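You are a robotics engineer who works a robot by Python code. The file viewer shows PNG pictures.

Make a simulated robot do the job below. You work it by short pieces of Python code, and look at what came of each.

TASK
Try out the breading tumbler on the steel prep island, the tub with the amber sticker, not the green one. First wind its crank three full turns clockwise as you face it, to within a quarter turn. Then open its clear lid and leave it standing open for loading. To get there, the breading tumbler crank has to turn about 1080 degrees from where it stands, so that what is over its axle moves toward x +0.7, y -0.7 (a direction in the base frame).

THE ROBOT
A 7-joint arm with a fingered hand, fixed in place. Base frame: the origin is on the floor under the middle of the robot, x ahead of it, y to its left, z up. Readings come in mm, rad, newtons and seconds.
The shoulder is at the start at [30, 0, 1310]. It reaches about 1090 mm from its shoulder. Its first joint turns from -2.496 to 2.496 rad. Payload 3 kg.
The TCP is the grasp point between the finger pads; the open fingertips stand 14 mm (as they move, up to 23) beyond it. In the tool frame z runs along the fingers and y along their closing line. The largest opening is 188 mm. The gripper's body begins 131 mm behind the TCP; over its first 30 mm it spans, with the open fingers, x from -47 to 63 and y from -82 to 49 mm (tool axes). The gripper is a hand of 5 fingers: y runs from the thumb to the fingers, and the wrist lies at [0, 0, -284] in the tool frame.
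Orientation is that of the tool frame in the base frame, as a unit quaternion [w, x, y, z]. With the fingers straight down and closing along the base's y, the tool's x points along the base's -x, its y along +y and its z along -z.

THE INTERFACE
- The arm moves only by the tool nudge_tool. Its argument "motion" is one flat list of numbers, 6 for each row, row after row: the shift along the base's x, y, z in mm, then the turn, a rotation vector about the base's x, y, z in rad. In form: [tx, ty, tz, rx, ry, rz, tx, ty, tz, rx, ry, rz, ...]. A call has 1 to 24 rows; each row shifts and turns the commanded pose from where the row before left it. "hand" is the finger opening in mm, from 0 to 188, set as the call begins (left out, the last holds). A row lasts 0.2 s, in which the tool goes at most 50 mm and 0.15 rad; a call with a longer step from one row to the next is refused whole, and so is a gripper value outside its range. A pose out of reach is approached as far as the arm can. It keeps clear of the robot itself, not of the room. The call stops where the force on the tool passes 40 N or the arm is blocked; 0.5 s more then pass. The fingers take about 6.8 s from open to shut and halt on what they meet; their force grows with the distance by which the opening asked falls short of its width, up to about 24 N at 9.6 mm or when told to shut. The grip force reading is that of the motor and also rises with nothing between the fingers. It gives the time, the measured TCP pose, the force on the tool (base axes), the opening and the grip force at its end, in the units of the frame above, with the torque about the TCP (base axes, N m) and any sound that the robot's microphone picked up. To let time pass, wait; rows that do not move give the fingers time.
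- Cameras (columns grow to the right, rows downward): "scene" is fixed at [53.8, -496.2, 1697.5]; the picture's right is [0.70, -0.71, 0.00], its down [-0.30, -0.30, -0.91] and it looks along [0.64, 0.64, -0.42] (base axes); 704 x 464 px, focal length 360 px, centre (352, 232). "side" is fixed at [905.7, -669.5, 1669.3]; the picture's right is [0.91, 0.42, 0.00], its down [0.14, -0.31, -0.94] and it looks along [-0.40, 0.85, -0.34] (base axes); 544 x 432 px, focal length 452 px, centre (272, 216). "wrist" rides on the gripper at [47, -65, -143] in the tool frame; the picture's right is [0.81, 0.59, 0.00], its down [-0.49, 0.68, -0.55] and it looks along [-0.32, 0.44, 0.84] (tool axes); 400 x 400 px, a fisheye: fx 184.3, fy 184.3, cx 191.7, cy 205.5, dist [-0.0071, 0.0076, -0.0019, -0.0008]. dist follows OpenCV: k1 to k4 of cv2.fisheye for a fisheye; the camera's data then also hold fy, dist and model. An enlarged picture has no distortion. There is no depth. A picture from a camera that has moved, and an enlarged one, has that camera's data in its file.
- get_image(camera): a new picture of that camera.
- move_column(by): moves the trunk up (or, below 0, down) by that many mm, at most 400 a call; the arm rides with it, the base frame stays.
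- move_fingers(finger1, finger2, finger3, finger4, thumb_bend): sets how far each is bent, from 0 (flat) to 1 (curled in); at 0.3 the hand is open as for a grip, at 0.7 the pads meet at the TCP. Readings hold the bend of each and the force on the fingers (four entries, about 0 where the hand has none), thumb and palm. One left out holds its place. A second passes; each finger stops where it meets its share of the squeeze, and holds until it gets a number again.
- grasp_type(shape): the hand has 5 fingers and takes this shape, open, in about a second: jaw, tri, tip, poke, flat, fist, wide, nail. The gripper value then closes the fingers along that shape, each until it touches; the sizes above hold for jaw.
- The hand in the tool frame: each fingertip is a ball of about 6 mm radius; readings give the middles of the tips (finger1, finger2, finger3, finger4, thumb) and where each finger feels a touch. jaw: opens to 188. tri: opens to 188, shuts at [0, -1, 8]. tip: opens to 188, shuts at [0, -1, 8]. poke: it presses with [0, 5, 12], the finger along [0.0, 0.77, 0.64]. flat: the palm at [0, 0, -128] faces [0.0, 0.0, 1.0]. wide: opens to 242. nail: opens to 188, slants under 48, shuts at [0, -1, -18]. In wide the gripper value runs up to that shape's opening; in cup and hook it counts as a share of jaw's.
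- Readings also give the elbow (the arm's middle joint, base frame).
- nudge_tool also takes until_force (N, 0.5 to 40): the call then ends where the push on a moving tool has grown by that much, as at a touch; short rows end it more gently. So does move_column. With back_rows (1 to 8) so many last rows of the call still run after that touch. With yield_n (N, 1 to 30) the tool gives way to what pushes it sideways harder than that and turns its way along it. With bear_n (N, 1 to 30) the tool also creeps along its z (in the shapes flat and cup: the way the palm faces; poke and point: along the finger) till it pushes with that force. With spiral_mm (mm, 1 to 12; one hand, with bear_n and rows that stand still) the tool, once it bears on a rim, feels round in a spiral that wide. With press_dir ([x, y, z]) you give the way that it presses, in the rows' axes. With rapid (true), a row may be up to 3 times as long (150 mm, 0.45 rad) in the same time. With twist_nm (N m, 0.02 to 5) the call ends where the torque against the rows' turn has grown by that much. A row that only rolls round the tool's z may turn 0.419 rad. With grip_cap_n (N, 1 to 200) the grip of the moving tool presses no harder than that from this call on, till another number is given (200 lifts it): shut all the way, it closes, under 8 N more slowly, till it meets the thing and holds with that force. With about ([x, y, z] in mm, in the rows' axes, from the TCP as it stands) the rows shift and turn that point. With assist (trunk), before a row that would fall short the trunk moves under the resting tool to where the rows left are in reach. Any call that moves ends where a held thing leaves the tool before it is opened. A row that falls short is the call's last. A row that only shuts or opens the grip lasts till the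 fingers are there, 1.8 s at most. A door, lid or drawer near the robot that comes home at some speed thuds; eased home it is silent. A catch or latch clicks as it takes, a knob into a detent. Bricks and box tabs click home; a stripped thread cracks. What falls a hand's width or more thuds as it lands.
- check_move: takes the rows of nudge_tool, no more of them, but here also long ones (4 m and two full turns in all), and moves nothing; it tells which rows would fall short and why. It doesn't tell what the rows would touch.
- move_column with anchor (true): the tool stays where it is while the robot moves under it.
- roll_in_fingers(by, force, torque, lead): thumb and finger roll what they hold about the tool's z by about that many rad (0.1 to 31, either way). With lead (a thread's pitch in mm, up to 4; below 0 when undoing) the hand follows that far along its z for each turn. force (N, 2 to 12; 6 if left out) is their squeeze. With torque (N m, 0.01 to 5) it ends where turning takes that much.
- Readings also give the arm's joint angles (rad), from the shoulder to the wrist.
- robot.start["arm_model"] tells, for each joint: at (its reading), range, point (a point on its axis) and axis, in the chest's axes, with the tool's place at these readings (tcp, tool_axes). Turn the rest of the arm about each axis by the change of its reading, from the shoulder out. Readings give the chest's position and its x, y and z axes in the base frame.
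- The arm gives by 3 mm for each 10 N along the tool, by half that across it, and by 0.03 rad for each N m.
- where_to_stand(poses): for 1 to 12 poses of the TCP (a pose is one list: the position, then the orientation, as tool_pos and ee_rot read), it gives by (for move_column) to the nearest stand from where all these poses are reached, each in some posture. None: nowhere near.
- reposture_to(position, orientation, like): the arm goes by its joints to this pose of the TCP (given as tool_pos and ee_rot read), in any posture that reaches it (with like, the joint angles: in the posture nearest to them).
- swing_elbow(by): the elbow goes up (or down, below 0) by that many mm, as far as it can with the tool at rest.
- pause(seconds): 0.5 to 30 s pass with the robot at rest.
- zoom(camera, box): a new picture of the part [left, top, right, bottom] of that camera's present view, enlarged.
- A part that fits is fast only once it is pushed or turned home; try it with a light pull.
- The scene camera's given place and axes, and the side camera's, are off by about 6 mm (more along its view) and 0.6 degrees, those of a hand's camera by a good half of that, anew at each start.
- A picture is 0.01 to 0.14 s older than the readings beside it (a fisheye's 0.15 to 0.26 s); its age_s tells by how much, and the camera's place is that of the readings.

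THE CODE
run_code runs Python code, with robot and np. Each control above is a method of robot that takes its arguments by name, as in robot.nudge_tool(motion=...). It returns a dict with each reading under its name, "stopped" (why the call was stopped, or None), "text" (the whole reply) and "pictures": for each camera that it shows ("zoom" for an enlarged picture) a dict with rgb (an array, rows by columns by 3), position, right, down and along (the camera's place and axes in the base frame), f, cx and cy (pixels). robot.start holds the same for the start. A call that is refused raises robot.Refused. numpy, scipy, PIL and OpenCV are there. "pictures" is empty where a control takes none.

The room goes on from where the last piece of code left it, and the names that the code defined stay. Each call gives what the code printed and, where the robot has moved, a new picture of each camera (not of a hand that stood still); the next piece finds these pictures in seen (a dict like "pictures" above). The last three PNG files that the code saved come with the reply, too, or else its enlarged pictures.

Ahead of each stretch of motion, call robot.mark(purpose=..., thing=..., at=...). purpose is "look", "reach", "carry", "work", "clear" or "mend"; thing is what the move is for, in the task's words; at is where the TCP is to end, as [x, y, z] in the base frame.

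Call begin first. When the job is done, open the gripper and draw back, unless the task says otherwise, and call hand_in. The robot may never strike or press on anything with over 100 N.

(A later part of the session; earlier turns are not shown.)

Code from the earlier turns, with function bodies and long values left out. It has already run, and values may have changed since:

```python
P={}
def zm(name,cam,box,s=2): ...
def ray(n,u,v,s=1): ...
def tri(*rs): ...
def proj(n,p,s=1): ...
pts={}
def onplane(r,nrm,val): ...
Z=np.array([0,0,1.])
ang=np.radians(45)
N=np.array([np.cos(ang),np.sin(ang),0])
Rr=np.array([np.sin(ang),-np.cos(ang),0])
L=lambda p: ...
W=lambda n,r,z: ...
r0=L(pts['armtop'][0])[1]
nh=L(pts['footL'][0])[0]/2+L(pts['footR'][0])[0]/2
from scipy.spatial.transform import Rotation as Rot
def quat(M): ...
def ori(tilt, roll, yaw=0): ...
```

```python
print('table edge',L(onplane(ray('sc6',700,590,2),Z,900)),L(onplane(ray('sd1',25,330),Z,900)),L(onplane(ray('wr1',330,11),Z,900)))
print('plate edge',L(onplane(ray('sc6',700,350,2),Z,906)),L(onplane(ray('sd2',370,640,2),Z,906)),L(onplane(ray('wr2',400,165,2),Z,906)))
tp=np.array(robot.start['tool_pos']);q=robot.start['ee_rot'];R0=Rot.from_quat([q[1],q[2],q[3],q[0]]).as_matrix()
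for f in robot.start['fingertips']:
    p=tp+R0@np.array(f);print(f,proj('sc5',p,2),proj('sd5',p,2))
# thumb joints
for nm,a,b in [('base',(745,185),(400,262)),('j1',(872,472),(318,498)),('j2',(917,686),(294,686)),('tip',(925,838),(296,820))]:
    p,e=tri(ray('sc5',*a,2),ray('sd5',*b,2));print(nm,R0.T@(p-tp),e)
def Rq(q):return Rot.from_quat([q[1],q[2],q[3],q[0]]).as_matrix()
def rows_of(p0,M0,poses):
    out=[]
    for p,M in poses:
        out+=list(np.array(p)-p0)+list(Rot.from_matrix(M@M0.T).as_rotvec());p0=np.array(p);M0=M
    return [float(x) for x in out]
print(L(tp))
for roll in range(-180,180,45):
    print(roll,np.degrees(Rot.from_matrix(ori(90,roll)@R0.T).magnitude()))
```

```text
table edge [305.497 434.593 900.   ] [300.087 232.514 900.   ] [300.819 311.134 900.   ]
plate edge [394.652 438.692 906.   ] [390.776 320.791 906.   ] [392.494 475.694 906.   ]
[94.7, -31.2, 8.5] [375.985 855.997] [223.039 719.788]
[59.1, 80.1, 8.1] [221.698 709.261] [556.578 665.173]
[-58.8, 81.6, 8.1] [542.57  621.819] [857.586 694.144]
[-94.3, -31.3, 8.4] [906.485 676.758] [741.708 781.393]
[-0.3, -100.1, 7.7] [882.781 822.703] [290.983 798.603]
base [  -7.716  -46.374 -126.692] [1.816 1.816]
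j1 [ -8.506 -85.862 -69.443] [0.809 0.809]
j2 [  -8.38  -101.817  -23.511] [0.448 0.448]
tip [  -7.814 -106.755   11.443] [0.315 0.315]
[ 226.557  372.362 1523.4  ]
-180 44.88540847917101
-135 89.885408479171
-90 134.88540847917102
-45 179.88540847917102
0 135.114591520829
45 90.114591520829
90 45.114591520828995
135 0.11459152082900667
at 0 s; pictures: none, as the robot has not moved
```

```python
from scipy.optimize import least_squares
camof=lambda n:{'sc':0,'sd':1,'wr':2}[n[:2]]
def projc(n,p,s,cal):
    c=P[n];A=np.array([c['right'],c['down'],c['along']]);k=cal[camof(n)]
    q=Rot.from_rotvec(k[3:]).apply(A@(np.array(p)-c['position'])-k[:3])
    return np.array([(c['cx']+c['f']*q[0]/q[2]+.5)*s-.5,(c['cy']+c['f']*q[1]/q[2]+.5)*s-.5])
def rayc(n,u,v,s=2):
    c=P[n];A=np.array([c['right'],c['down'],c['along']]);k=CAL[camof(n)]
    u=(u+.5)/s-.5;v=(v+.5)/s-.5
    d=A.T@Rot.from_rotvec(k[3:]).inv().apply([(u-c['cx'])/c['f'],(v-c['cy'])/c['f'],1])
    return c['position']+A.T@k[:3],d/np.linalg.norm(d)
ft=[tp+R0@np.array(f) for f in robot.start['fingertips']]
known=[(ft[i],'sc5',uv,2) for i,uv in enumerate([(415,863),(258,713),(581,628),(948,681),(925,835)])]+[(ft[i],'sd5',uv,2) for i,uv in enumerate([(226,742),(562,687),(861,716),(751,804),(296,824)])]
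ties={'tip':[('sc2',(717,697),2),('sd2',(134,410),2),('wr2',(478,122),2)],
'armtop':[('sc2',(705,396),2),('sd2',(585,253),2),('wr2',(454,377),2)],
'footL':[('sc3',(496,672),2),('sd4',(425,393),2),('wr2',(560,716),2)],
'footR':[('sc3',(903,676),2),('sd4',(645,700),2),('wr2',(255,674),2)],
'stBR':[('sc2',(958,265),2),('sd2',(843,348),2),('wr2',(258,446),2)],
'stTR':[('sc2',(964,162),2),('sd2',(845,203),2),('wr2',(240,485),2)],
'stTL':[('sc2',(447,156),2),('sd4',(126,521),2),('wr2',(619,538),2)],
'stBL':[('sc2',(447,260),2),('sd4',(129,660),2),('wr2',(621,497),2)],
'plateL':[('sc6',(127,343),2),('wr1',(370,86),1)],
'plateR':[('sc6',(1270,357),2),('wr1',(87,42),1)],
'hL':[('sc3',(490,86),2),('sd3',(522,263),2),('wr1',(225,384),1)],
'hR':[('sc3',(830,90),2),('sd3',(837,510),2),('wr1',(156,377),1)]}
def solve():
    global CAL,PT
    names=list(ties)
    x0=np.concatenate([np.zeros(18)]+[tri(*[ray(n,*uv,s) for n,uv,s in ties[k]])[0] for k in names])
    sig=np.array([[4,4,7]+[.007]*3]*2+[[2.2,2.2,4]+[.004]*3])
    def res(x):
        cal=x[:18].reshape(3,6)*sig;o=list(x[:18])
        for p,n,uv,s in known:o+=list((projc(n,p,s,cal)-uv)/5)
        for i,k in enumerate(names):
            for n,uv,s in ties[k]:o+=list((projc(n,x[18+3*i:21+3*i],s,cal)-uv)/(1.2*s))
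        return np.array(o)
    S=least_squares(res,x0);CAL=S.x[:18].reshape(3,6)*sig
    sd=np.sqrt(np.diag(np.linalg.inv(S.jac.T@S.jac)))
    print(CAL,2*S.cost,len(S.fun)-len(x0))
    PT={k:S.x[18+3*i:21+3*i] for i,k in enumerate(names)}
    for i,k in enumerate(names):print(k,L(PT[k]),sd[18+3*i:21+3*i])
solve()
for tilt in (0,10,20,30,45):
  for roll in (0,90,144,180):
    M=ori(tilt,roll)
    poses=[(W(250,420,1250),ori(60,(135+roll)/2)),(W(270,434,1090),M)]+[(W(355,434+70*np.sin(a),1007+70*np.cos(a)),M) for a in np.arange(13)*np.pi/6]
    print(tilt,roll,robot.check_move(motion=rows_of(tp,R0,poses))['text'])
```

```text
, 3, 4, 5, 6, 7, 8, 9, 10, 11, 12, 13, 14, 15 (row 2: joint 3, 7 at its end (1 is at the shoulder); short by 119.0 mm and 0.82 rad; another posture of the arm reaches the last pose; with assist the robot looks for a place from which the rows are in reach)
fingertips at the last pose, as now bent (base frame): [[585.0, -73.0, 982.0], [506.0, 6.0, 1018.0], [506.0, 6.0, 1136.0], [585.0, -73.0, 1172.0], [634.0, -122.0, 1077.0]]
0 144 would fall short: row 2, 3, 4, 5, 6, 7, 8, 9, 10, 11, 12, 13, 14, 15 (row 2: joint 3, 7 at its end (1 is at the shoulder); short by 86.0 mm and 0.559 rad; another posture of the arm reaches the last pose; with assist the robot looks for a place from which the rows are in reach)
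fingertips at the last pose, as now bent (base frame): [[522.0, -10.0, 996.0], [496.0, 17.0, 1108.0], [563.0, -51.0, 1177.0], [630.0, -118.0, 1108.0], [605.0, -93.0, 996.0]]
0 180 would fall short: row 5, 6, 7, 8, 9, 10, 11, 12, 13 (row 5: joint 2 at its end (1 is at the shoulder); short by 34.0 mm and 0.0 rad; another posture of the arm reaches the last pose; with assist the robot looks for a place from which the rows are in reach)
fingertips at the last pose, as now bent (base frame): [[496.0, 16.0, 1046.0], [521.0, -9.0, 1158.0], [605.0, -92.0, 1158.0], [630.0, -118.0, 1046.0], [563.0, -51.0, 977.0]]
10 0 would fall short: row 2, 3, 4, 5, 6, 7, 8, 9, 10, 11, 12 (row 2: joint 3, 7 at its end (1 is at the shoulder); short by 162.0 mm and 1.449 rad; another posture of the arm reaches the last pose; with assist the robot looks for a place from which the rows are in reach)
fingertips at the last pose, as now bent (base frame): [[634.0, -114.0, 1106.0], [595.0, -103.0, 996.0], [512.0, -19.0, 996.0], [500.0, 20.0, 1106.0], [575.0, -39.0, 1174.0]]
10 90 would fall short: row 2, 3, 4, 5, 6, 7, 8, 9, 10, 11, 12, 13, 14, 15 (row 2: joint 3, 7 at its end (1 is at the shoulder); short by 113.0 mm and 0.663 rad; another posture of the arm reaches the last pose; with assist the robot looks for a place from which the rows are in reach)
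fingertips at the last pose, as now bent (base frame): [[574.0, -85.0, 982.0], [499.0, -1.0, 1017.0], [513.0, 14.0, 1133.0], [597.0, -61.0, 1169.0], [634.0, -122.0, 1076.0]]
10 144 would fall short: row 2, 3, 4, 5, 6, 7, 8, 9, 10, 11, 12, 13, 14, 15 (row 2: joint 3, 7 at its end (1 is at the shoulder); short by 75.0 mm and 0.419 rad; another posture of the arm reaches the last pose; with assist the robot looks for a place from which the rows are in reach)
fingertips at the last pose, as now bent (base frame): [[512.0, -20.0, 996.0], [499.0, 20.0, 1106.0], [575.0, -39.0, 1174.0], [634.0, -114.0, 1106.0], [595.0, -103.0, 996.0]]
10 180 would fall short: row 6, 7, 8, 9, 10, 11, 12 (row 6: joint 2 at its end (1 is at the shoulder); short by 18.0 mm and 0.0 rad; another posture of the arm reaches the last pose; with assist the robot looks for a place from which the rows are in reach)
fingertips at the last pose, as now bent (base frame): [[492.0, 12.0, 1045.0], [531.0, 1.0, 1155.0], [615.0, -83.0, 1155.0], [627.0, -122.0, 1045.0], [551.0, -63.0, 977.0]]
20 0 would fall short: row 2, 3, 4, 5, 6, 8, 9 (row 2: joint 3, 7 at its end (1 is at the shoulder); short by 162.0 mm and 1.361 rad; another posture of the arm reaches the last pose; with assist the robot looks for a place from which the rows are in reach)
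fingertips at the last pose, as now bent (base frame): [[638.0, -111.0, 1103.0], [585.0, -113.0, 998.0], [502.0, -29.0, 998.0], [503.0, 23.0, 1103.0], [587.0, -27.0, 1168.0]]
20 90 would fall short: row 2, 3, 4, 5, 6, 7, 8, 9, 10, 11, 12, 13, 14, 15 (row 2: joint 3, 7 at its end (1 is at the shoulder); short by 105.0 mm and 0.524 rad; another posture of the arm reaches the last pose; with assist the robot looks for a place from which the rows are in reach)
fingertips at the last pose, as now bent (base frame): [[562.0, -96.0, 985.0], [491.0, -8.0, 1019.0], [520.0, 20.0, 1129.0], [608.0, -50.0, 1163.0], [634.0, -122.0, 1074.0]]
20 144 would fall short: row 2, 3, 4, 5, 6, 7, 8, 9, 10, 11, 12, 13, 14, 15 (row 2: joint 3, 7 at its end (1 is at the shoulder); short by 60.0 mm and 0.262 rad; another posture of the arm reaches the last pose; with assist the robot looks for a place from which the rows are in reach)
fingertips at the last pose, as now bent (base frame): [[502.0, -29.0, 998.0], [503.0, 24.0, 1103.0], [587.0, -27.0, 1168.0], [638.0, -111.0, 1103.0], [585.0, -112.0, 998.0]]
20 180 would fall short: row 8, 9 (row 8: joint 2 at its end (1 is at the shoulder); short by 19.0 mm and 0.0 rad; another posture of the arm reaches the last pose; with assist the robot looks for a place from which the rows are in reach)
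fingertips at the last pose, as now bent (base frame): [[488.0, 8.0, 1045.0], [541.0, 10.0, 1150.0], [624.0, -73.0, 1150.0], [623.0, -126.0, 1045.0], [539.0, -76.0, 980.0]]
30 0 would fall short: row 2, 3, 4, 5, 6, 7, 8, 12 (row 2: joint 3, 7 at its end (1 is at the shoulder); short by 162.0 mm and 1.292 rad; another posture of the arm reaches the last pose; with assist the robot looks for a place from which the rows are in reach)
fingertips at the last pose, as now bent (base frame): [[641.0, -108.0, 1100.0], [576.0, -122.0, 1003.0], [492.0, -39.0, 1003.0], [506.0, 26.0, 1100.0], [598.0, -16.0, 1159.0]]
30 90 would fall short: row 2, 3, 4, 5, 6, 7, 8, 9, 10, 11, 12, 13, 14, 15 (row 2: joint 3, 7 at its end (1 is at the shoulder); short by 94.0 mm and 0.384 rad; another posture of the arm reaches the last pose; with assist the robot looks for a place from which the rows are in reach)
fingertips at the last pose, as now bent (base frame): [[551.0, -107.0, 991.0], [484.0, -15.0, 1022.0], [526.0, 27.0, 1124.0], [618.0, -40.0, 1155.0], [633.0, -122.0, 1073.0]]
30 144 would fall short: row 2, 3, 4, 5, 6, 7, 8, 9, 10, 11, 12, 13, 14, 15 (row 2: joint 3, 7 at its end (1 is at the shoulder); short by 39.0 mm and 0.122 rad; another posture of the arm reaches the last pose; with assist the robot looks for a place from which the rows are in reach)
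fingertips at the last pose, as now bent (base frame): [[493.0, -39.0, 1003.0], [506.0, 27.0, 1099.0], [598.0, -16.0, 1160.0], [641.0, -108.0, 1100.0], [576.0, -122.0, 1003.0]]
30 180 every row is in reach
fingertips at the last pose, as now bent (base frame): [[484.0, 4.0, 1046.0], [549.0, 19.0, 1143.0], [633.0, -65.0, 1143.0], [619.0, -130.0, 1046.0], [527.0, -87.0, 986.0]]
45 0 would fall short: row 2, 3, 4, 5, 6, 7, 8, 9 (row 2: joint 3, 7 at its end (1 is at the shoulder); short by 162.0 mm and 1.204 rad; another posture of the arm reaches the last pose; with assist the robot looks for a place from which the rows are in reach)
fingertips at the last pose, as now bent (base frame): [[644.0, -104.0, 1093.0], [563.0, -135.0, 1014.0], [479.0, -52.0, 1014.0], [510.0, 30.0, 1093.0], [611.0, -2.0, 1142.0]]
45 90 would fall short: row 2, 3, 4, 5, 6, 7, 8, 9, 10, 11, 12, 13, 14, 15 (row 2: joint 3, 7 at its end (1 is at the shoulder); short by 68.0 mm and 0.209 rad; another posture of the arm reaches the last pose; with assist the robot looks for a place from which the rows are in reach)
fingertips at the last pose, as now bent (base frame): [[536.0, -122.0, 1004.0], [475.0, -25.0, 1029.0], [534.0, 34.0, 1113.0], [631.0, -27.0, 1138.0], [632.0, -123.0, 1071.0]]
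45 144 would fall short: row 9, 10, 11, 12, 13, 14, 15 (row 9: joint 2, 3, 7 at its end (1 is at the shoulder); short by 34.0 mm and 0.0 rad; another posture of the arm reaches the last pose; with assist the robot looks for a place from which the rows are in reach)
fingertips at the last pose, as now bent (base frame): [[480.0, -52.0, 1014.0], [509.0, 30.0, 1093.0], [612.0, -2.0, 1142.0], [644.0, -104.0, 1093.0], [563.0, -135.0, 1014.0]]
45 180 every row is in reach
fingertips at the last pose, as now bent (base frame): [[479.0, -1.0, 1049.0], [560.0, 30.0, 1128.0], [644.0, -54.0, 1129.0], [613.0, -135.0, 1049.0], [512.0, -103.0, 1001.0]]
at 0 s; pictures: scene, wrist, side
```

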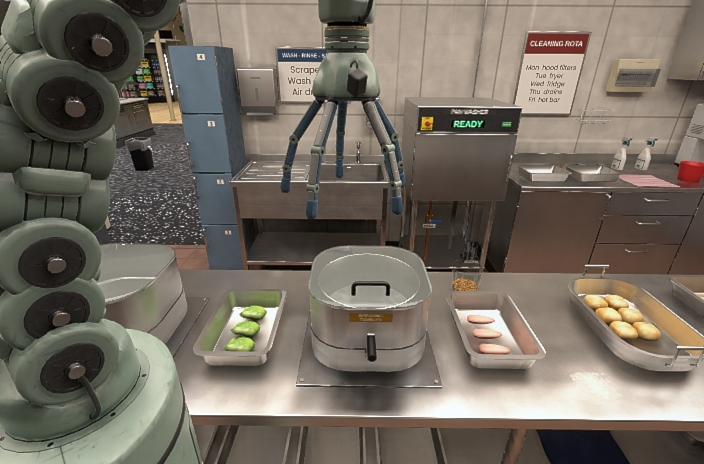

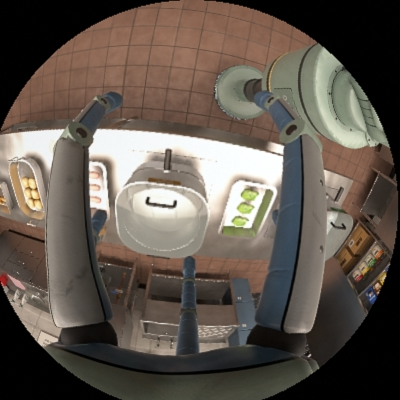

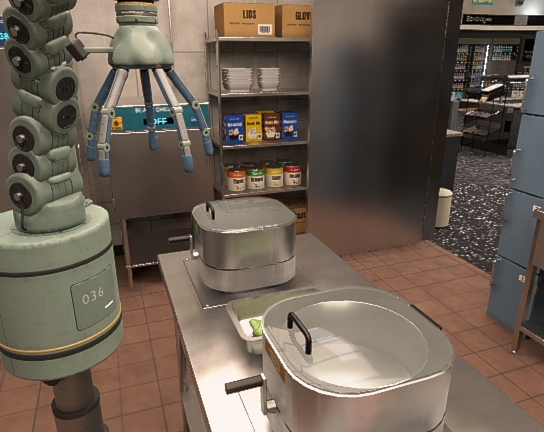

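```python
solve()
r0=L(PT['armtop'])[1]
for nm,uv,off in [('tip',(134,410),0),('gripbase',(563,308),0),('arm near top front',(586,293),10),('arm near bot front',(590,729),10),('arm far bot',(552,657),-10),('arm far top',(548,222),-10),('hub mid',(715,610),0)]:
    print(nm,L(onplane(rayc('sd2',*uv,2),Rr,r0+off)))
print('table edge',L(onplane(rayc('sc6',700,590,2),Z,900)),L(onplane(rayc('sd1',25,330,1),Z,900)),L(onplane(rayc('wr1',330,11,1),Z,900)))
nh=L(PT['footL']+PT['footR'])[0]/2
print('bar',L(onplane(rayc('sc3',703,542),N,nh)),L(onplane(rayc('sd4',535,350,2),N,nh)))
H=W(765,430,1150);B=W(470,430,1188)
def lidp(a):return H+Rot.from_rotvec(-Rr*np.radians(a)).apply(B-H)
for a in (0,30,60,90,105,115):
    s=''
    for tilt in (-15,0,15,30,45,60,75,90):
        r=robot.where_to_stand(poses=[[float(x) for x in list(lidp(a))+quat(ori(tilt,180))]]);s+=f" {tilt}:{r['text'][:12]}"
    print(a,L(lidp(a)),s)
```

```text
[[-4.436 -1.08   1.771 -0.001  0.009  0.01 ]
 [-2.193 -2.058  0.926 -0.007 -0.001 -0.   ]
 [ 1.521  0.766  6.282 -0.001 -0.003 -0.002]] 20.42954014028687 52
tip [ 321.487  428.979 1079.236] [1.573 1.754 2.542]
armtop [ 396.281  429.234 1088.795] [1.658 1.916 2.607]
footL [ 469.279  384.607 1153.435] [1.626 2.095 2.389]
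footR [ 469.345  473.737 1153.416] [1.757 1.907 2.347]
stBR [ 419.28   483.404 1105.798] [1.743 1.859 2.526]
stTR [ 419.397  483.358 1132.52 ] [1.691 1.789 2.364]
stTL [ 419.162  374.452 1132.961] [1.549 1.987 2.417]
stBL [ 419.46   374.709 1105.345] [1.607 2.064 2.589]
plateL [388.876 233.092 918.399] [2.569 3.637 5.215]
plateR [389.059 624.234 917.55 ] [3.578 2.529 5.235]
hL [ 768.673  381.27  1144.747] [2.706 3.83  3.282]
hR [ 769.409  477.554 1144.188] [2.926 3.532 3.267]
tip [ 321.44   429.234 1079.551]
gripbase [ 392.526  429.234 1079.009]
arm near top front [ 393.074  439.234 1089.493]
arm near bot front [ 393.192  439.234 1002.356]
arm far bot [393.333 419.234 999.785]
arm far top [ 393.426  419.234 1088.011]
hub mid [ 418.769  429.234 1010.233]
table edge [310.323 427.047 900.   ] [302.342 216.772 900.   ] [302.273 306.706 900.   ]
bar [ 469.312  428.837 1188.142] [ 469.312  429.242 1188.626]
0 [ 470.  430. 1188.]  -15:by: 0.0 0:by: 0.0 15:by: 0.0 30:by: 0.0 45:by: 0.0 60:by: 0.0 75:by: 0.0 90:by: 0.0
30 [ 528.523  430.    1330.409]  -15:by: 0.0 0:by: 0.0 15:by: 0.0 30:by: 0.0 45:by: 0.0 60:by: 0.0 75:by: 0.0 90:by: None
60 [ 650.409  430.    1424.477]  -15:by: 0.0 0:by: 0.0 15:by: 0.0 30:by: 0.0 45:by: 0.0 60:by: None 75:by: None 90:by: None
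90 [ 803.  430. 1445.]  -15:by: 0.0 0:by: 0.0 15:by: 0.0 30:by: None 45:by: None 60:by: None 75:by: None 90:by: None
105 [ 878.057  430.    1425.113]  -15:by: None 0:by: None 15:by: None 30:by: None 45:by: None 60:by: None 75:by: None 90:by: None
115 [ 924.112  430.    1401.301]  -15:by: None 0:by: None 15:by: None 30:by: None 45:by: None 60:by: None 75:by: None 90:by: None
at 0 s; pictures: scene, wrist, side
```

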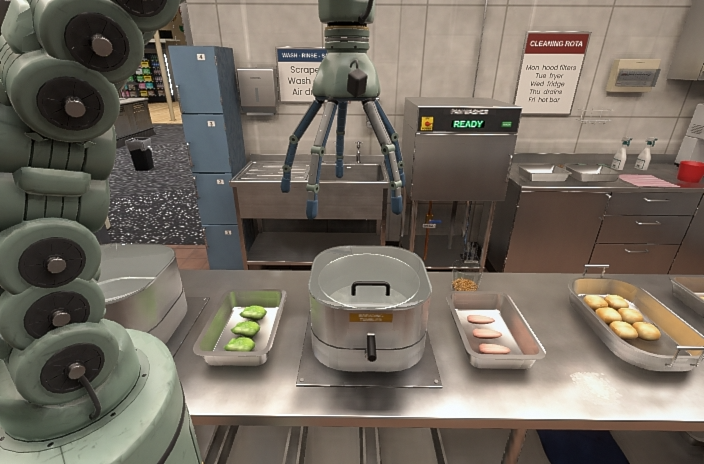

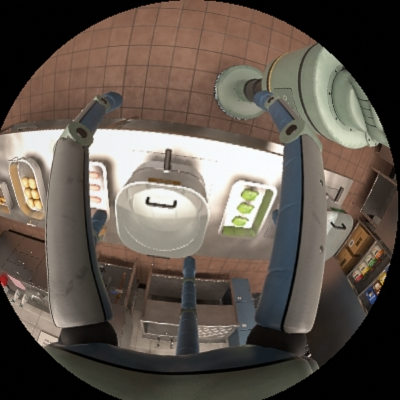

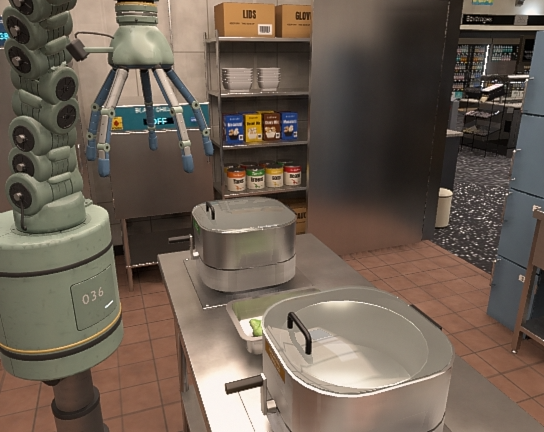

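```python
from scipy.spatial.transform import Slerp
MC=ori(45,216)
def short(t):return t.split('\n')[0][:260]
G=W(353,429,1079.3)-MC[:,2]*11     # tip plane crosses the grip's axis at n=353
PRE=G-N*55+Z*25
def bez(ps,s):
    ps=[np.array(p,float) for p in ps]
    while len(ps)>1:ps=[a*(1-s)+b*s for a,b in zip(ps[:-1],ps[1:])]
    return ps[0]
def ease(u):return 0.5*u+0.5*(3*u*u-2*u**3)
def path(ps,M0,M1,n):
    sl=Slerp([0,1],Rot.from_matrix([M0,M1]))
    return [(bez(ps,ease(i/n)),sl(min(1,ease(i/n))).as_matrix()) for i in range(1,n+1)]
app=path([tp,PRE-N*50+Z*90,PRE],R0,MC,24)
print(L(G),L(PRE),short(robot.check_move(motion=rows_of(tp,R0,app))['text']))
for rad in (70,100,130):
    poses=app[5::6]+[(G+Rr*rad*np.sin(a)+Z*(rad*np.cos(a)-70),MC) for a in np.arange(17)*np.pi/4]
    print(rad,short(robot.check_move(motion=rows_of(tp,R0,poses))['text']))
print([L(MC@np.array(f)) for f in robot.start['fingertips']],L(MC@np.array([47,-65,-143])))
```

```text
[ 345.222  429.    1087.078] [ 290.222  429.    1112.078] every row is in reach
70 every row is in reach
100 every row is in reach
130 every row is in reach
[array([ 27.522, -94.953,  15.501]), array([76.113, -0.731, 64.658]), array([27.969, 95.533, 16.514]), array([-51.159,  57.893, -63.039]), array([-51.943, -58.595, -62.833])] [-118.766  -76.23    83.467]
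at 0 s; pictures: scene, wrist, side
```

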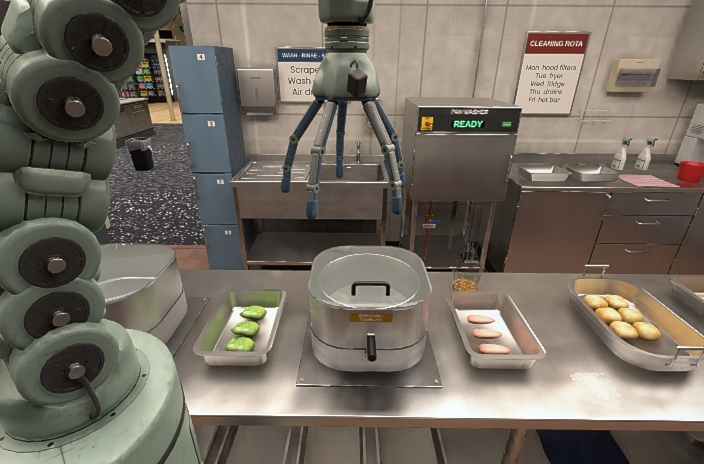

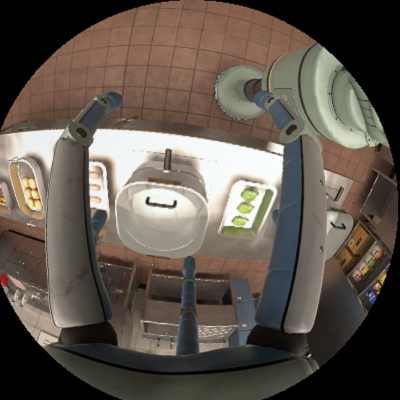

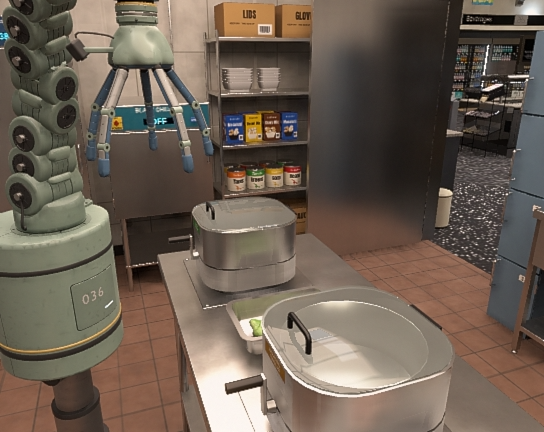

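```python
cur=[tp.copy(),R0.copy()]
def go(poses,**kw):
    global last
    last=robot.nudge_tool(motion=rows_of(cur[0],cur[1],poses),**kw)
    if last['stopped']:
        cur[0]=np.array(last['tool_pos']);cur[1]=Rq(last['ee_rot'])
    else:
        cur[0]=np.array(poses[-1][0]);cur[1]=poses[-1][1]
    return last
def rep(r=None):
    r=r or last;p=np.array(r['tool_pos']);M=Rq(r['ee_rot'])
    print('t',r['time'],'stopped',r['stopped'],'L',L(p),'err',L(p-cur[0]),'roterr',L(Rot.from_matrix(M@cur[1].T).as_rotvec()),'F',L(np.array(r['force'])),'T',L(np.array(r['ft_torque'])),'w',r['grip_width'],'ff',r.get('finger forces'))
def tipsL(r=None):
    r=r or last;p=np.array(r['tool_pos']);M=Rq(r['ee_rot'])
    return np.array([L(p+M@np.array(f)) for f in r['fingertips']])
robot.mark(purpose='reach',thing='breading tumbler crank',at=[float(x) for x in G])
go(app,hand=60);print(last['text']);rep();print(tipsL())
zm('wr3','wrist',[110,110,290,290]);zm('sd6','side',[150,305,300,425]);zm('sc7','scene',[300,290,440,385])
```

```text
time: 5.2
tool_pos: [509.6, -98.5, 1111.2]
ee_rot: [0.028, 0.598, 0.705, 0.379]
force: [-0.3, -0.9, 0.3]
ft_torque: [-0.06, 0.02, -0.02]
grip_width: 60.8
finger_force: 0.0
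shape: jaw
bend: [0.57, 0.57, 0.57, 0.57, 0.57]
finger forces: [0.0, 0.1, 0.1, 0.0, 0.0, 0.0]
fingertips: [[34.2, -11.0, 6.7], [20.9, 29.1, 7.3], [-21.2, 28.8, 7.0], [-33.8, -10.2, 6.9], [0.0, -35.5, 6.9]]
joint angles: [0.278, 0.307, 0.604, 0.421, 0.134, 0.192, -1.559]
elbow: [233.7, -261.4, 1505.9]
joints allow a turn about the tool's z of: [5.061, -1.396]
trunk travel left (down, up): [-418.0, 72.0]
chest position: [0.6, 0.4, 1394.3]
chest axes: [[1.0, 0.0, 0.0], [0.0, 1.0, -0.0002], [0.0, 0.0002, 1.0]]
t 5.2 stopped None L [ 290.692  429.992 1111.2  ] err [ 0.47   0.992 -0.878] roterr [ 0.001 -0.005  0.007] F [-0.849  0.424  0.3  ] T [-0.028 -0.057 -0.02 ] w 60.8 ff [0.0, 0.1, 0.1, 0.0, 0.0, 0.0]
[[ 303.122  395.77  1114.35 ]
 [ 321.295  429.987 1131.208]
 [ 303.565  463.982 1113.813]
 [ 275.709  451.425 1086.497]
 [ 274.978  409.213 1086.116]]
at 5 s; pictures: scene, wrist, side, wr3.png, sd6.png, sc7.png
```

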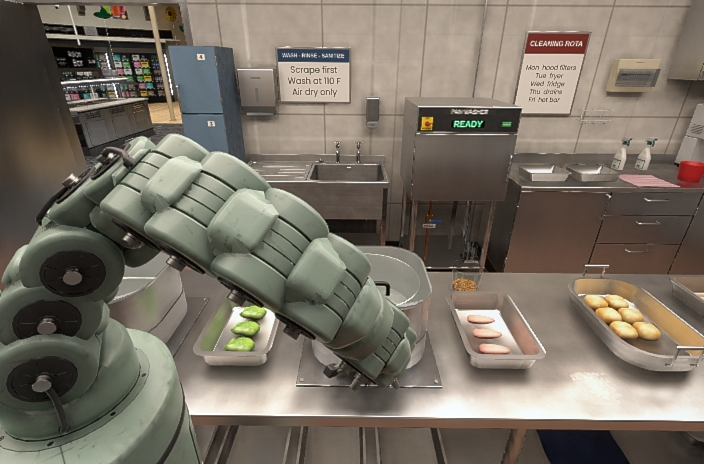

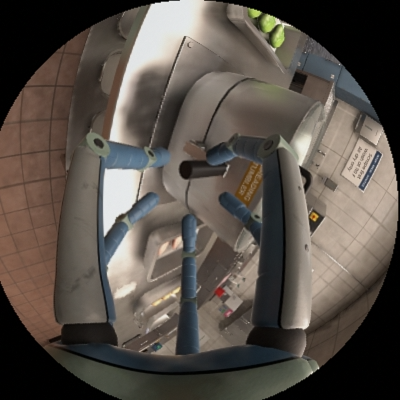

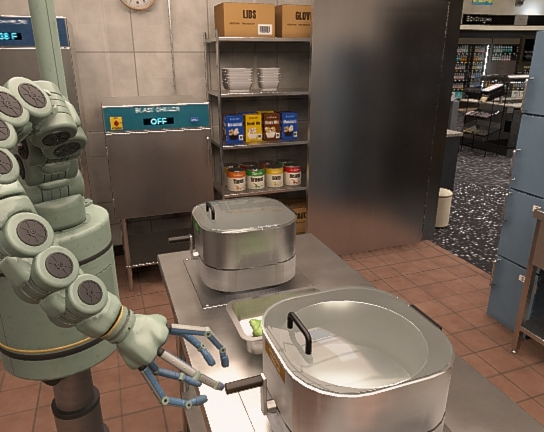

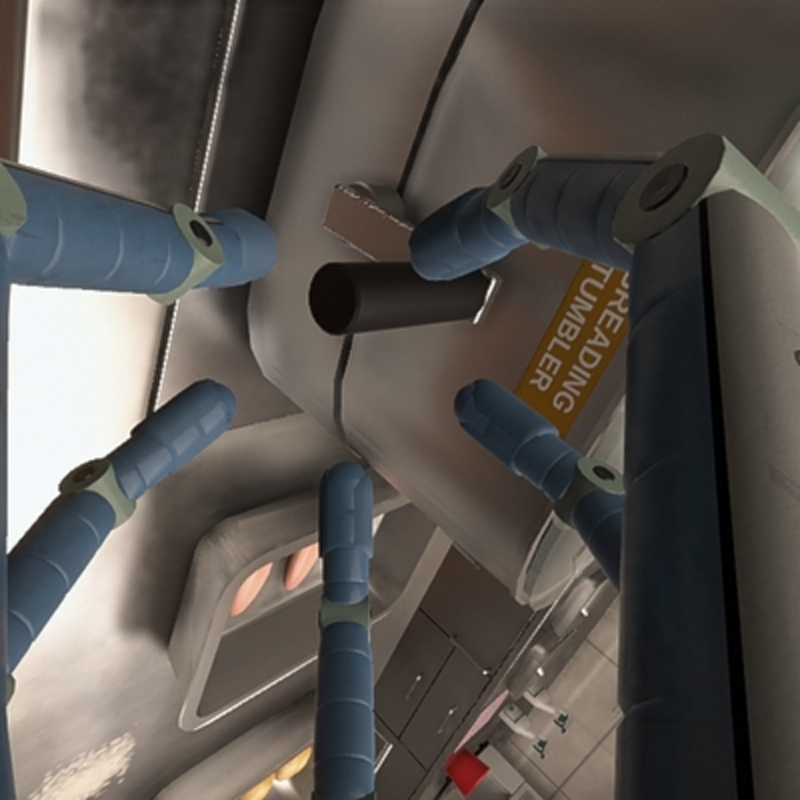

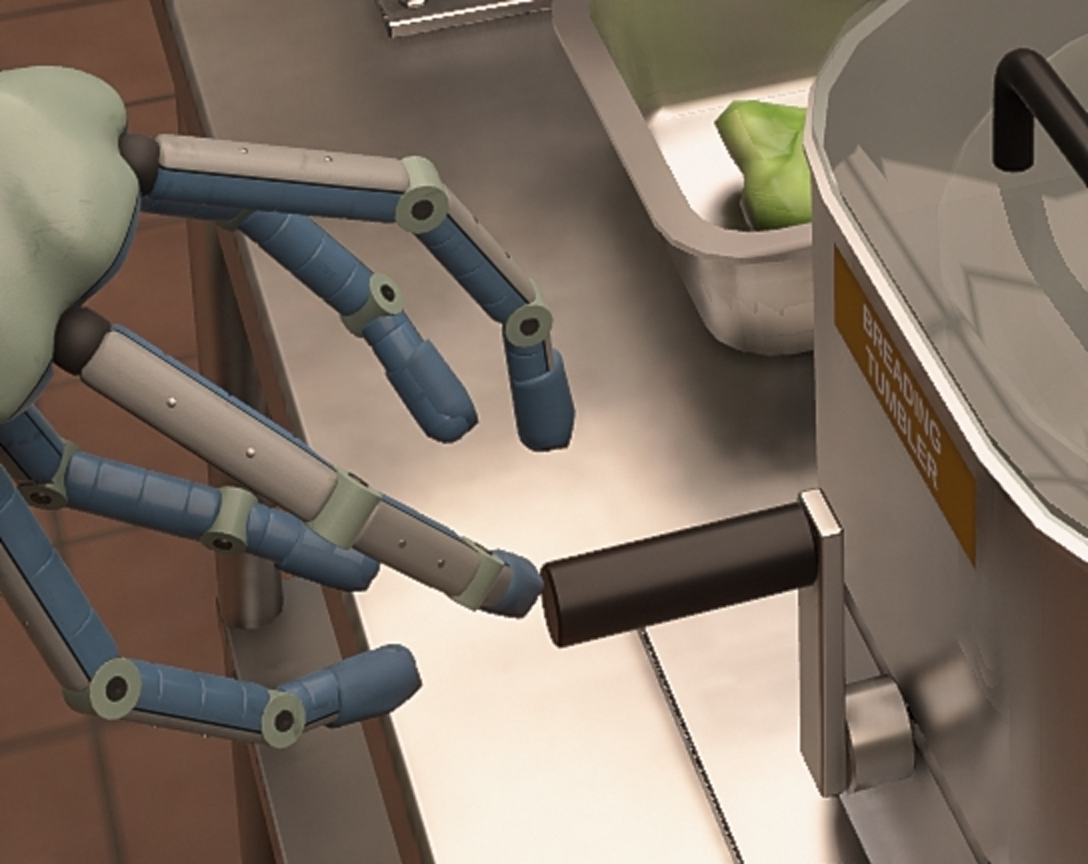

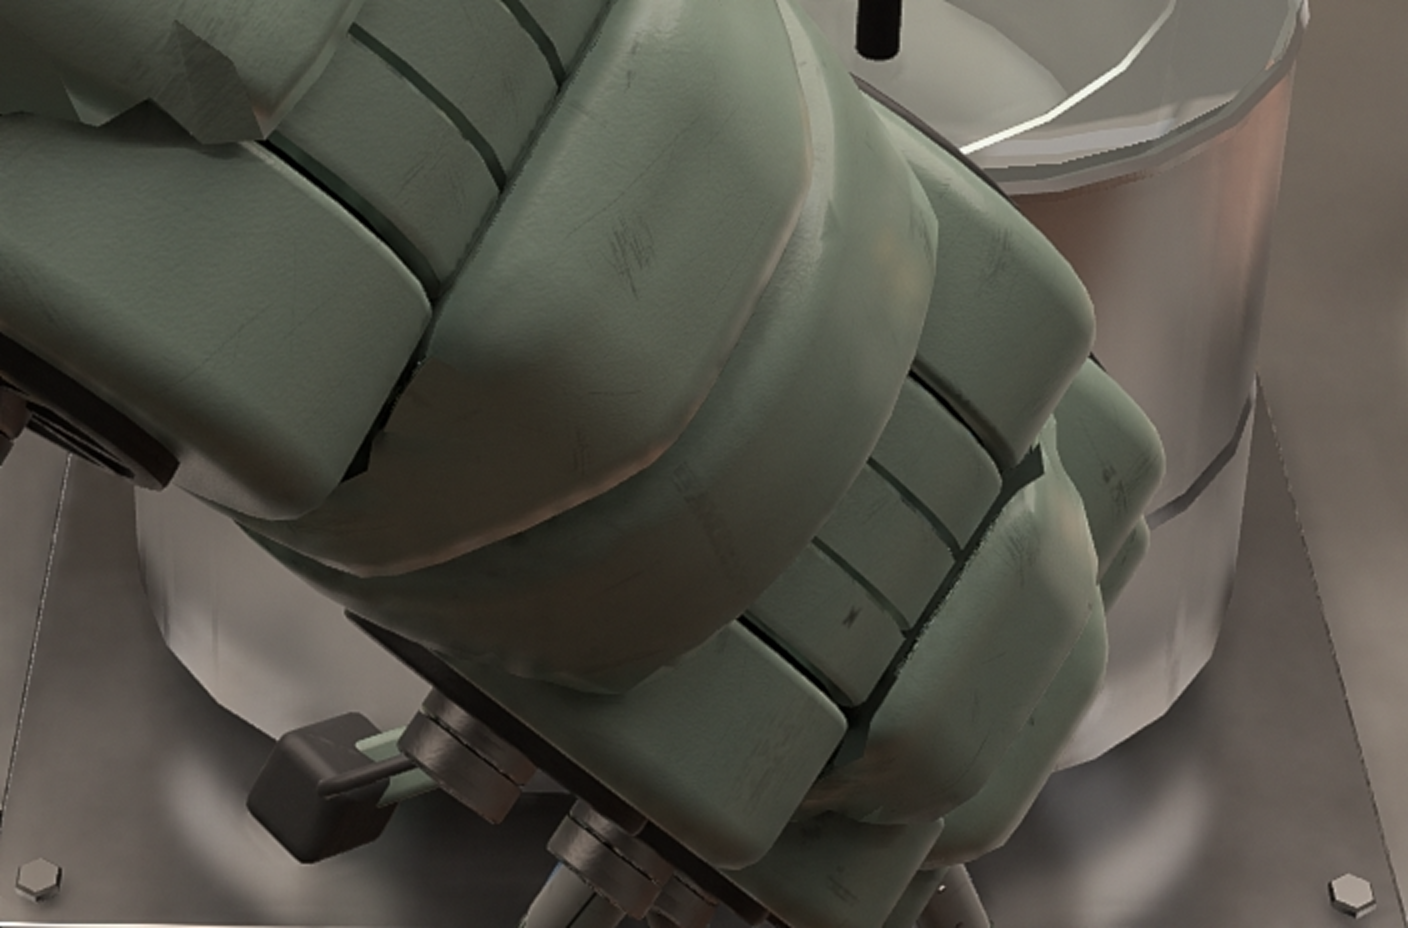

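```python
p=np.array(last['tool_pos']);M=Rq(last['ee_rot']);ft2=[p+M@np.array(f) for f in last['fingertips']]
for f in ft2:print(projc('wr3',f,2,CAL),projc('sd6',f,2,CAL))
for k in ('tip','armtop','plateL'):print(k,projc('wr3',PT[k],2,CAL))
known+=[(ft2[i],'wr3',uv,2) for i,uv in enumerate([(433,250),(477,403),(345,483),(213,402),(254,242)])]+[(ft2[i],'sd6',uv,2) for i,uv in enumerate([(452,418),(544,425),(519,588),(397,673),(356,567)])]
ties['tip'].append(('wr3',(333,298),2));ties['armtop'].append(('wr3',(487,299),2))
solve()
# finger2 lies in the plane r = const
for nm,uv,off in [('base',(135,162),0),('j1',(421,209),8),('j2',(528,327),7),('tip',(544,425),0)]:
    q_=M.T@(onplane(rayc('sd6',*uv),Rr,430+off)-p);print(nm,np.hypot(*q_[:2]),q_[2])
zm('wr4','wrist',[150,20,250,120]);zm('wr5','wrist',[165,125,240,200])
```

```text
[438.303 247.57 ] [446.862 433.38 ]
[477.772 401.427] [543.569 443.775]
[345.335 479.048] [510.521 602.049]
[214.873 404.814] [393.9   684.797]
[249.559 249.362] [357.47  578.018]
tip [344.494 301.572]
armtop [500.966 302.094]
plateL [ 338.458 -478.695]
[[-4.35  -2.901 -2.167  0.003  0.009  0.01 ]
 [-2.061 -2.832 -3.9   -0.004 -0.002 -0.003]
 [ 1.846  1.474  5.275 -0.005 -0.003 -0.003]] 36.842564457461584 76
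tip [ 320.637  429.451 1075.327] [0.605 0.588 0.695]
armtop [ 396.045  429.719 1084.435] [0.655 0.681 0.741]
footL [ 469.967  384.708 1149.28 ] [0.722 0.905 0.861]
footR [ 469.87   474.503 1149.417] [0.699 0.849 0.824]
stBR [ 419.219  484.26  1101.658] [0.673 0.78  0.826]
stTR [ 419.417  484.197 1128.613] [0.656 0.759 0.785]
stTL [ 419.379  374.483 1128.863] [0.674 0.819 0.829]
stBL [ 419.594  374.753 1101.004] [0.695 0.848 0.882]
plateL [387.949 232.111 912.813] [1.866 2.757 3.929]
plateR [388.071 626.202 912.12 ] [2.862 1.563 3.762]
hL [ 772.187  381.343 1138.956] [1.407 2.109 1.591]
hR [ 772.784  478.395 1138.514] [1.379 1.98  1.553]
base 39.72536337805322 -133.50509133628083
j1 70.46241468876622 -70.33761924627535
j2 59.40894316172934 -23.01112886808105
tip 36.97731855516597 5.7855073522178975
at 5 s; pictures: wr4.png, wr5.png
```

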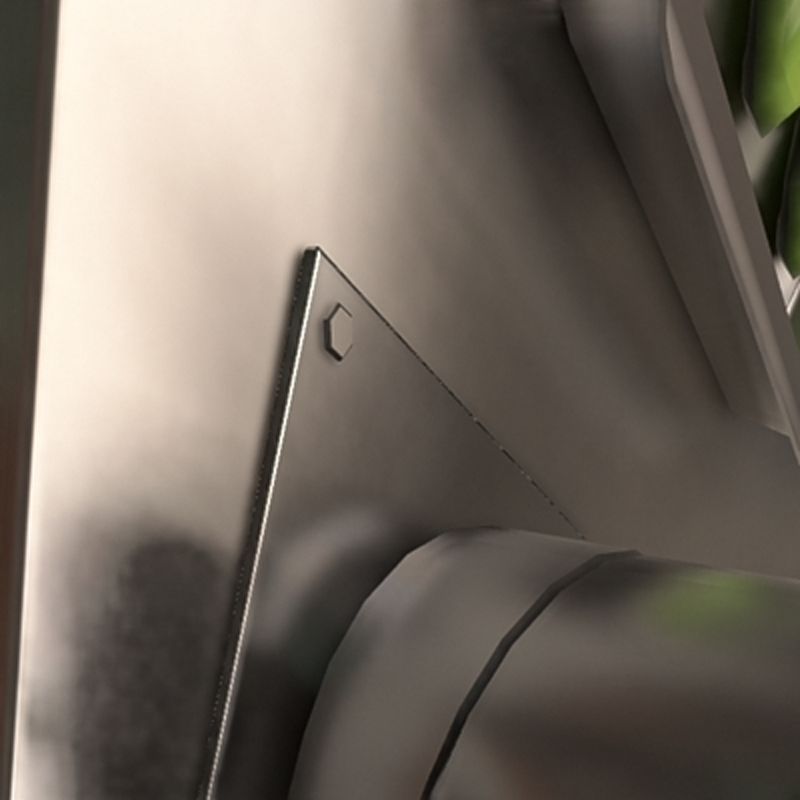

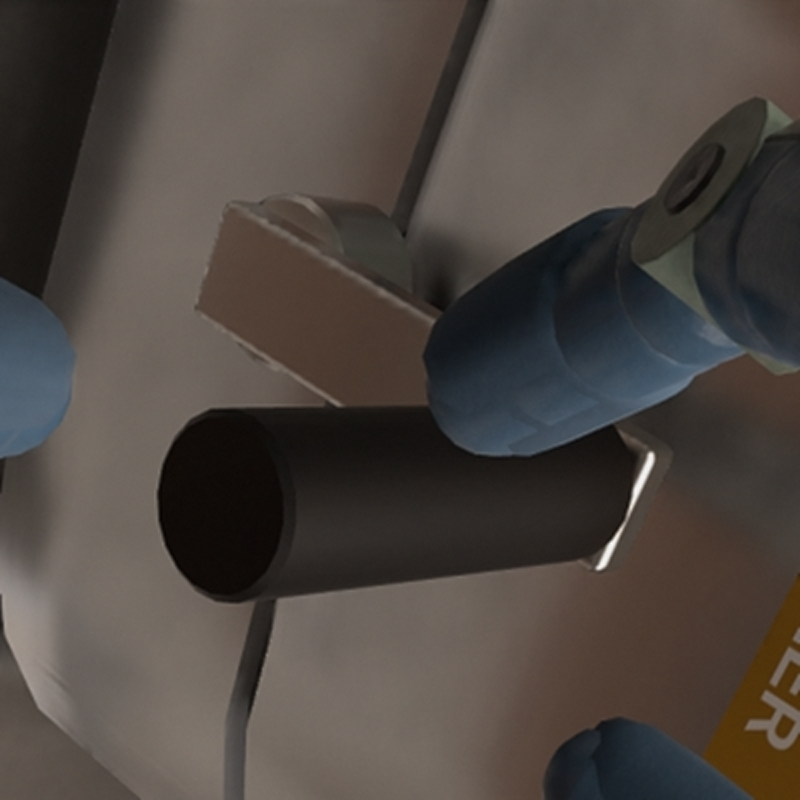

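```python
ties['plateL'].append(('wr4',(318,247),2))
ties['abL']=[('wr5',(228,201),2),('sd2',(552,657),2),('sc2',(651,721),2)]
ties['abR']=[('wr5',(194,309),2),('sd2',(590,729),2)]
ties['atL']=[('wr5',(652,452),2),('sd2',(548,222),2),('sc2',(659,407),2)]
ties['atR']=[('wr5',(600,571),2),('sd2',(586,293),2),('sc2',(751,408),2)]
solve()
for uv in [(697,524),(733,697),(715,610)]:print(L(onplane(rayc('sd2',*uv),Rr,429.6)))
print(L(onplane(rayc('wr4',42,300),Z,906)),L(onplane(rayc('sc6',700,590,2),Z,906)),L(onplane(rayc('sd1',25,330,1),Z,906)))
```

```text
[[-5.103 -2.494 -2.488  0.002  0.007  0.011]
 [-2.392 -2.352 -4.704 -0.004 -0.002 -0.003]
 [ 2.002  2.011  3.287 -0.005 -0.002 -0.002]] 48.578437690209675 88
tip [ 320.663  430.029 1075.491] [0.553 0.516 0.648]
armtop [ 396.12   430.336 1084.701] [0.606 0.59  0.671]
footL [ 470.042  385.379 1149.614] [0.682 0.781 0.751]
footR [ 469.868  475.287 1149.839] [0.656 0.729 0.709]
stBR [ 419.174  485.079 1102.107] [0.62  0.649 0.704]
stTR [ 419.384  484.991 1129.03 ] [0.606 0.638 0.675]
stTL [ 419.427  375.144 1129.17 ] [0.629 0.697 0.725]
stBL [ 419.628  375.454 1101.345] [0.645 0.716 0.769]
plateL [390.343 233.154 910.966] [1.302 2.485 3.234]
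plateR [387.473 627.122 913.399] [2.847 1.416 3.646]
hL [ 772.165  382.284 1139.579] [1.369 1.933 1.418]
hR [ 772.667  479.383 1139.197] [1.337 1.815 1.373]
abL [392.846 421.3   996.419] [0.661 0.546 0.765]
abR [392.979 439.358 996.4  ] [0.669 0.526 0.752]
atL [ 392.916  421.095 1084.754] [0.609 0.526 0.594]
atR [ 393.079  439.728 1084.886] [0.608 0.5   0.581]
[ 415.69   429.6   1023.672]
[422.139 429.6   985.249]
[ 418.888  429.6   1004.723]
[303.129 288.193 906.   ] [300.288 427.941 906.   ] [299.438 229.516 906.   ]
at 5 s; pictures: none, as the robot has not moved
```

```python
G=W(353,429.7,1077.3)-MC[:,2]*7.3
go(path([cur[0],G],MC,MC,6),hand=52);rep();print(tipsL())
if not last['stopped'] and max(last['finger forces'])<1.5:
    go([(G,MC)]*2,hand=27);rep();print(tipsL());print(last['text'])
zm('wr6','wrist',[130,130,270,270]);zm('sd7','side',[170,320,300,424])
```

```text
t 6.9 stopped None L [ 347.402  429.426 1084.3  ] err [-0.437 -0.274  1.838] roterr [ 0.    -0.006  0.008] F [-0.212 -0.071  0.6  ] T [-0.007 -0.007  0.01 ] w 50.5 ff [0.0, 0.1, 0.0, 0.0, 0.1, 0.0]
[[ 359.089  399.62  1085.708]
 [ 376.01   428.944 1101.328]
 [ 359.704  459.905 1085.504]
 [ 334.773  447.024 1061.543]
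 [ 334.35   410.743 1059.617]]
t 8.4 stopped None L [ 347.684  429.567 1084.2  ] err [-0.154 -0.133  1.738] roterr [0.003 0.005 0.005] F [ 0.636 -0.495 -0.6  ] T [ 0.057  0.212 -0.01 ] w 30.8 ff [4.9, 7.8, 4.4, 7.9, 6.9, 0.0]
[[ 354.124  416.268 1083.702]
 [ 363.215  429.398 1092.071]
 [ 352.984  441.728 1083.915]
 [ 341.911  441.31  1068.184]
 [ 340.739  418.342 1068.602]]
time: 8.4
tool_pos: [549.6, -57.9, 1084.2]
ee_rot: [0.028, 0.598, 0.703, 0.384]
force: [0.1, 0.8, -0.6]
mean force: [0.07, 0.42, 0.07]
ft_torque: [0.19, -0.11, -0.01]
grip_width: 30.8
finger_force: 9.5
shape: jaw
bend: [0.68, 0.66, 0.68, 0.64, 0.63]
finger forces: [4.9, 7.8, 4.4, 7.9, 6.9, 0.0]
fingertips: [[13.2, -4.4, 5.0], [9.8, 13.3, 5.5], [-7.8, 10.0, 3.9], [-18.6, -5.6, 7.1], [-0.3, -19.5, 6.1]]
touch: [[8.4, -3.5, 5.9], [8.7, 12.2, 12.2], [-6.5, 7.3, 6.4], [-15.6, -6.8, 4.6], [-0.6, -18.6, 3.6]]
joint angles: [0.138, 0.351, 0.548, 0.405, 0.55, 0.188, -1.787]
elbow: [292.2, -228.7, 1486.3]
joints allow a turn about the tool's z of: [5.061, -1.222]
trunk travel left (down, up): [-418.0, 72.0]
chest position: [0.5, 0.3, 1393.9]
chest axes: [[1.0, 0.0, 0.0], [0.0, 1.0, -0.0001], [0.0, 0.0001, 1.0]]
at 8 s; pictures: scene, wrist, side, wr6.png, sd7.png
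```

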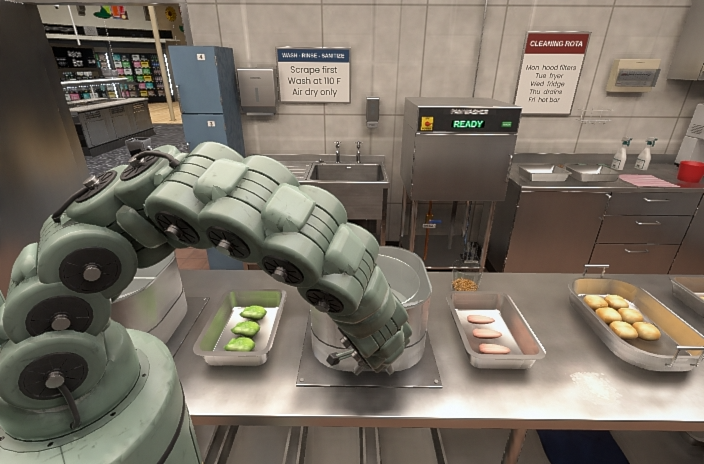

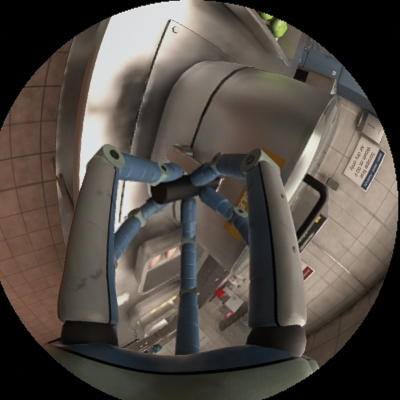

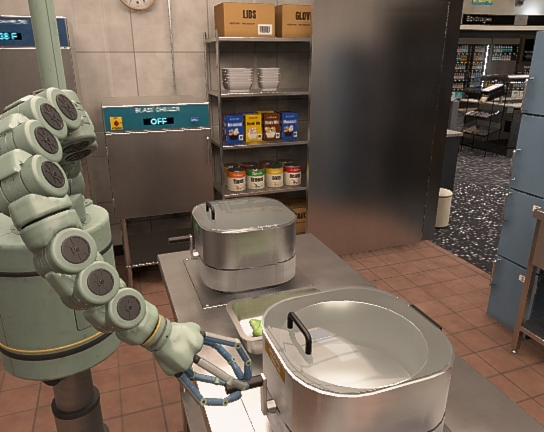

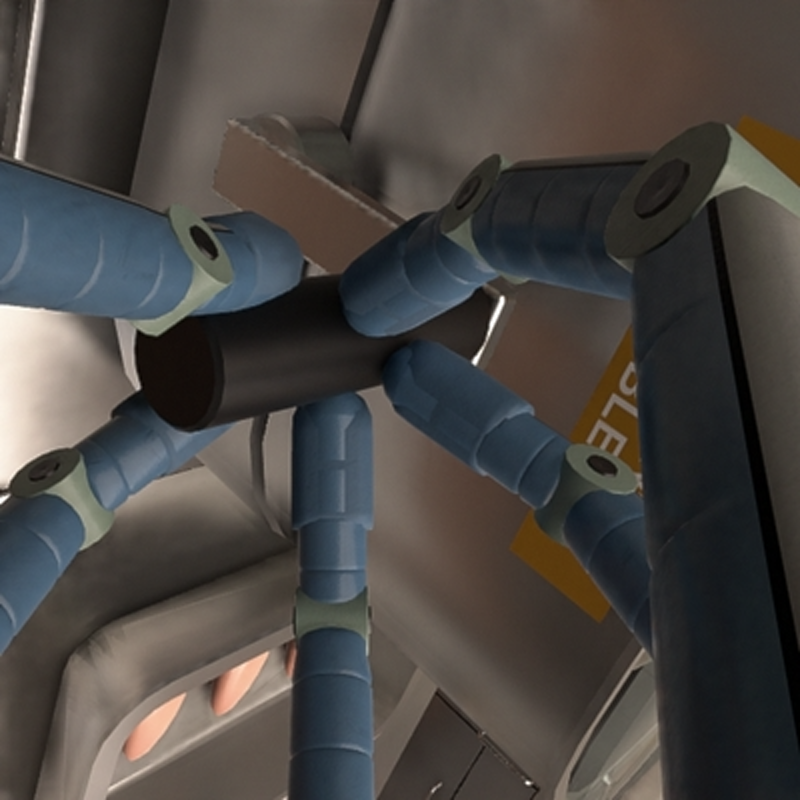

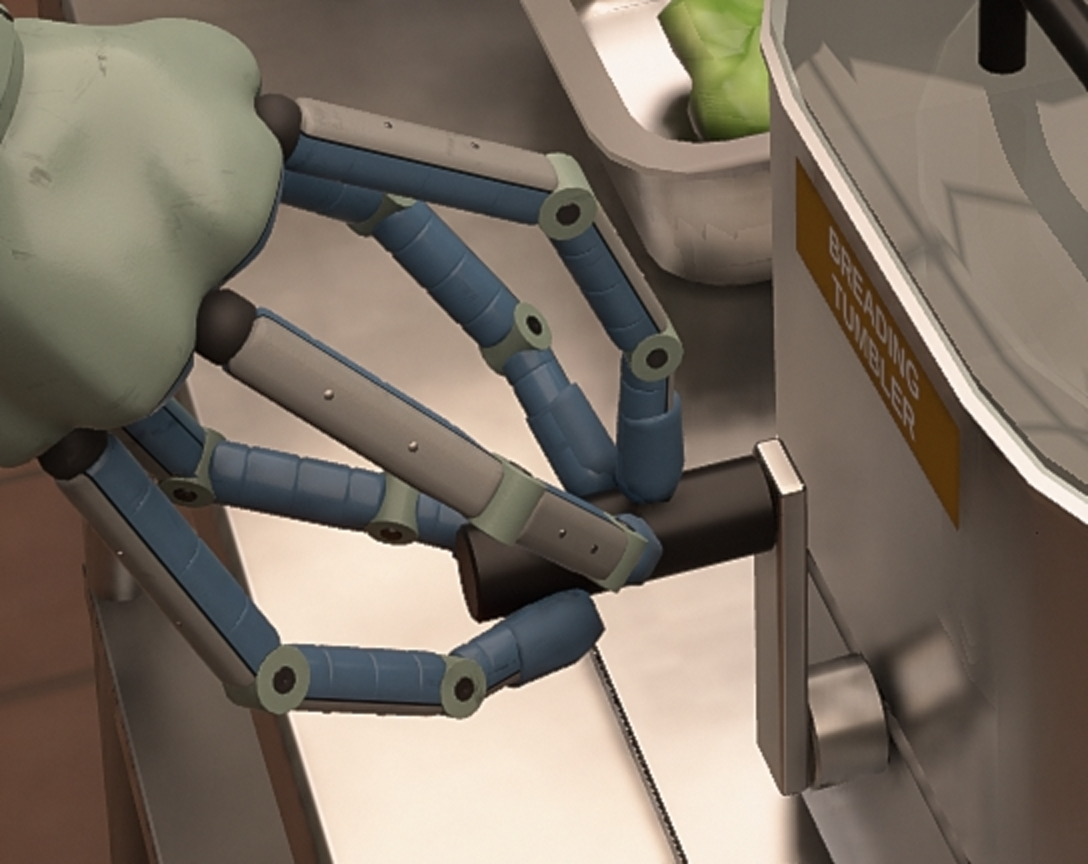

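```python
def cp(deg):
    a=np.radians(deg);return G+Z*0.8+Rr*70*np.sin(a)+Z*70*(np.cos(a)-1)
robot.mark(purpose='work',thing='breading tumbler crank',at=[float(x) for x in cp(1080)])
go([(cp(d),MC) for d in [5,13,23,35,47,59,71,83,95,107,120]]);rep();print(tipsL());print(last['text'])
zm('wr6','wrist',[130,130,270,270]);zm('sd7','side',[170,328,300,432])
```

```text
t 11.1 stopped None L [347.967 489.389 979.7  ] err [ 0.129 -0.933  1.438] roterr [ 0.007  0.009 -0.   ] F [-1.626 -4.031  5.3  ] T [ 0.17   0.226 -0.08 ] w 31.8 ff [3.1, 7.9, 7.8, 11.3, 14.6, 0.0]
[[352.248 478.482 980.284]
 [359.375 489.29  986.326]
 [352.718 500.559 980.036]
 [340.748 501.384 961.696]
 [341.151 478.05  964.127]]
time: 11.1
tool_pos: [592.1, -100.0, 979.7]
ee_rot: [0.027, 0.6, 0.7, 0.386]
force: [-4.0, 1.7, 5.3]
ft_torque: [0.28, -0.04, -0.08]
grip_width: 31.8
finger_force: 11.6
shape: jaw
bend: [0.69, 0.68, 0.68, 0.63, 0.63]
finger forces: [3.1, 7.9, 7.8, 11.3, 14.6, 0.0]
fingertips: [[10.8, -3.7, 2.7], [7.6, 10.2, 3.5], [-6.9, 9.5, 3.1], [-20.3, -7.3, 7.4], [-0.3, -19.5, 6.1]]
touch: [[6.4, -3.2, 4.9], [6.0, 10.8, 11.0], [-5.6, 7.1, 7.3], [-18.2, -8.1, 5.5], [-1.3, -17.0, 5.1]]
joint angles: [-0.052, 0.539, 0.487, 0.239, 1.016, 0.347, -1.824]
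elbow: [360.0, -194.7, 1380.4]
joints allow a turn about the tool's z of: [4.887, -1.222]
trunk travel left (down, up): [-418.0, 72.0]
chest position: [-0.6, 1.2, 1393.2]
chest axes: [[1.0, 0.0, 0.0006], [0.0, 1.0, -0.0001], [-0.0006, 0.0001, 1.0]]
at 11 s; pictures: scene, wrist, side, wr6.png, sd7.png
```

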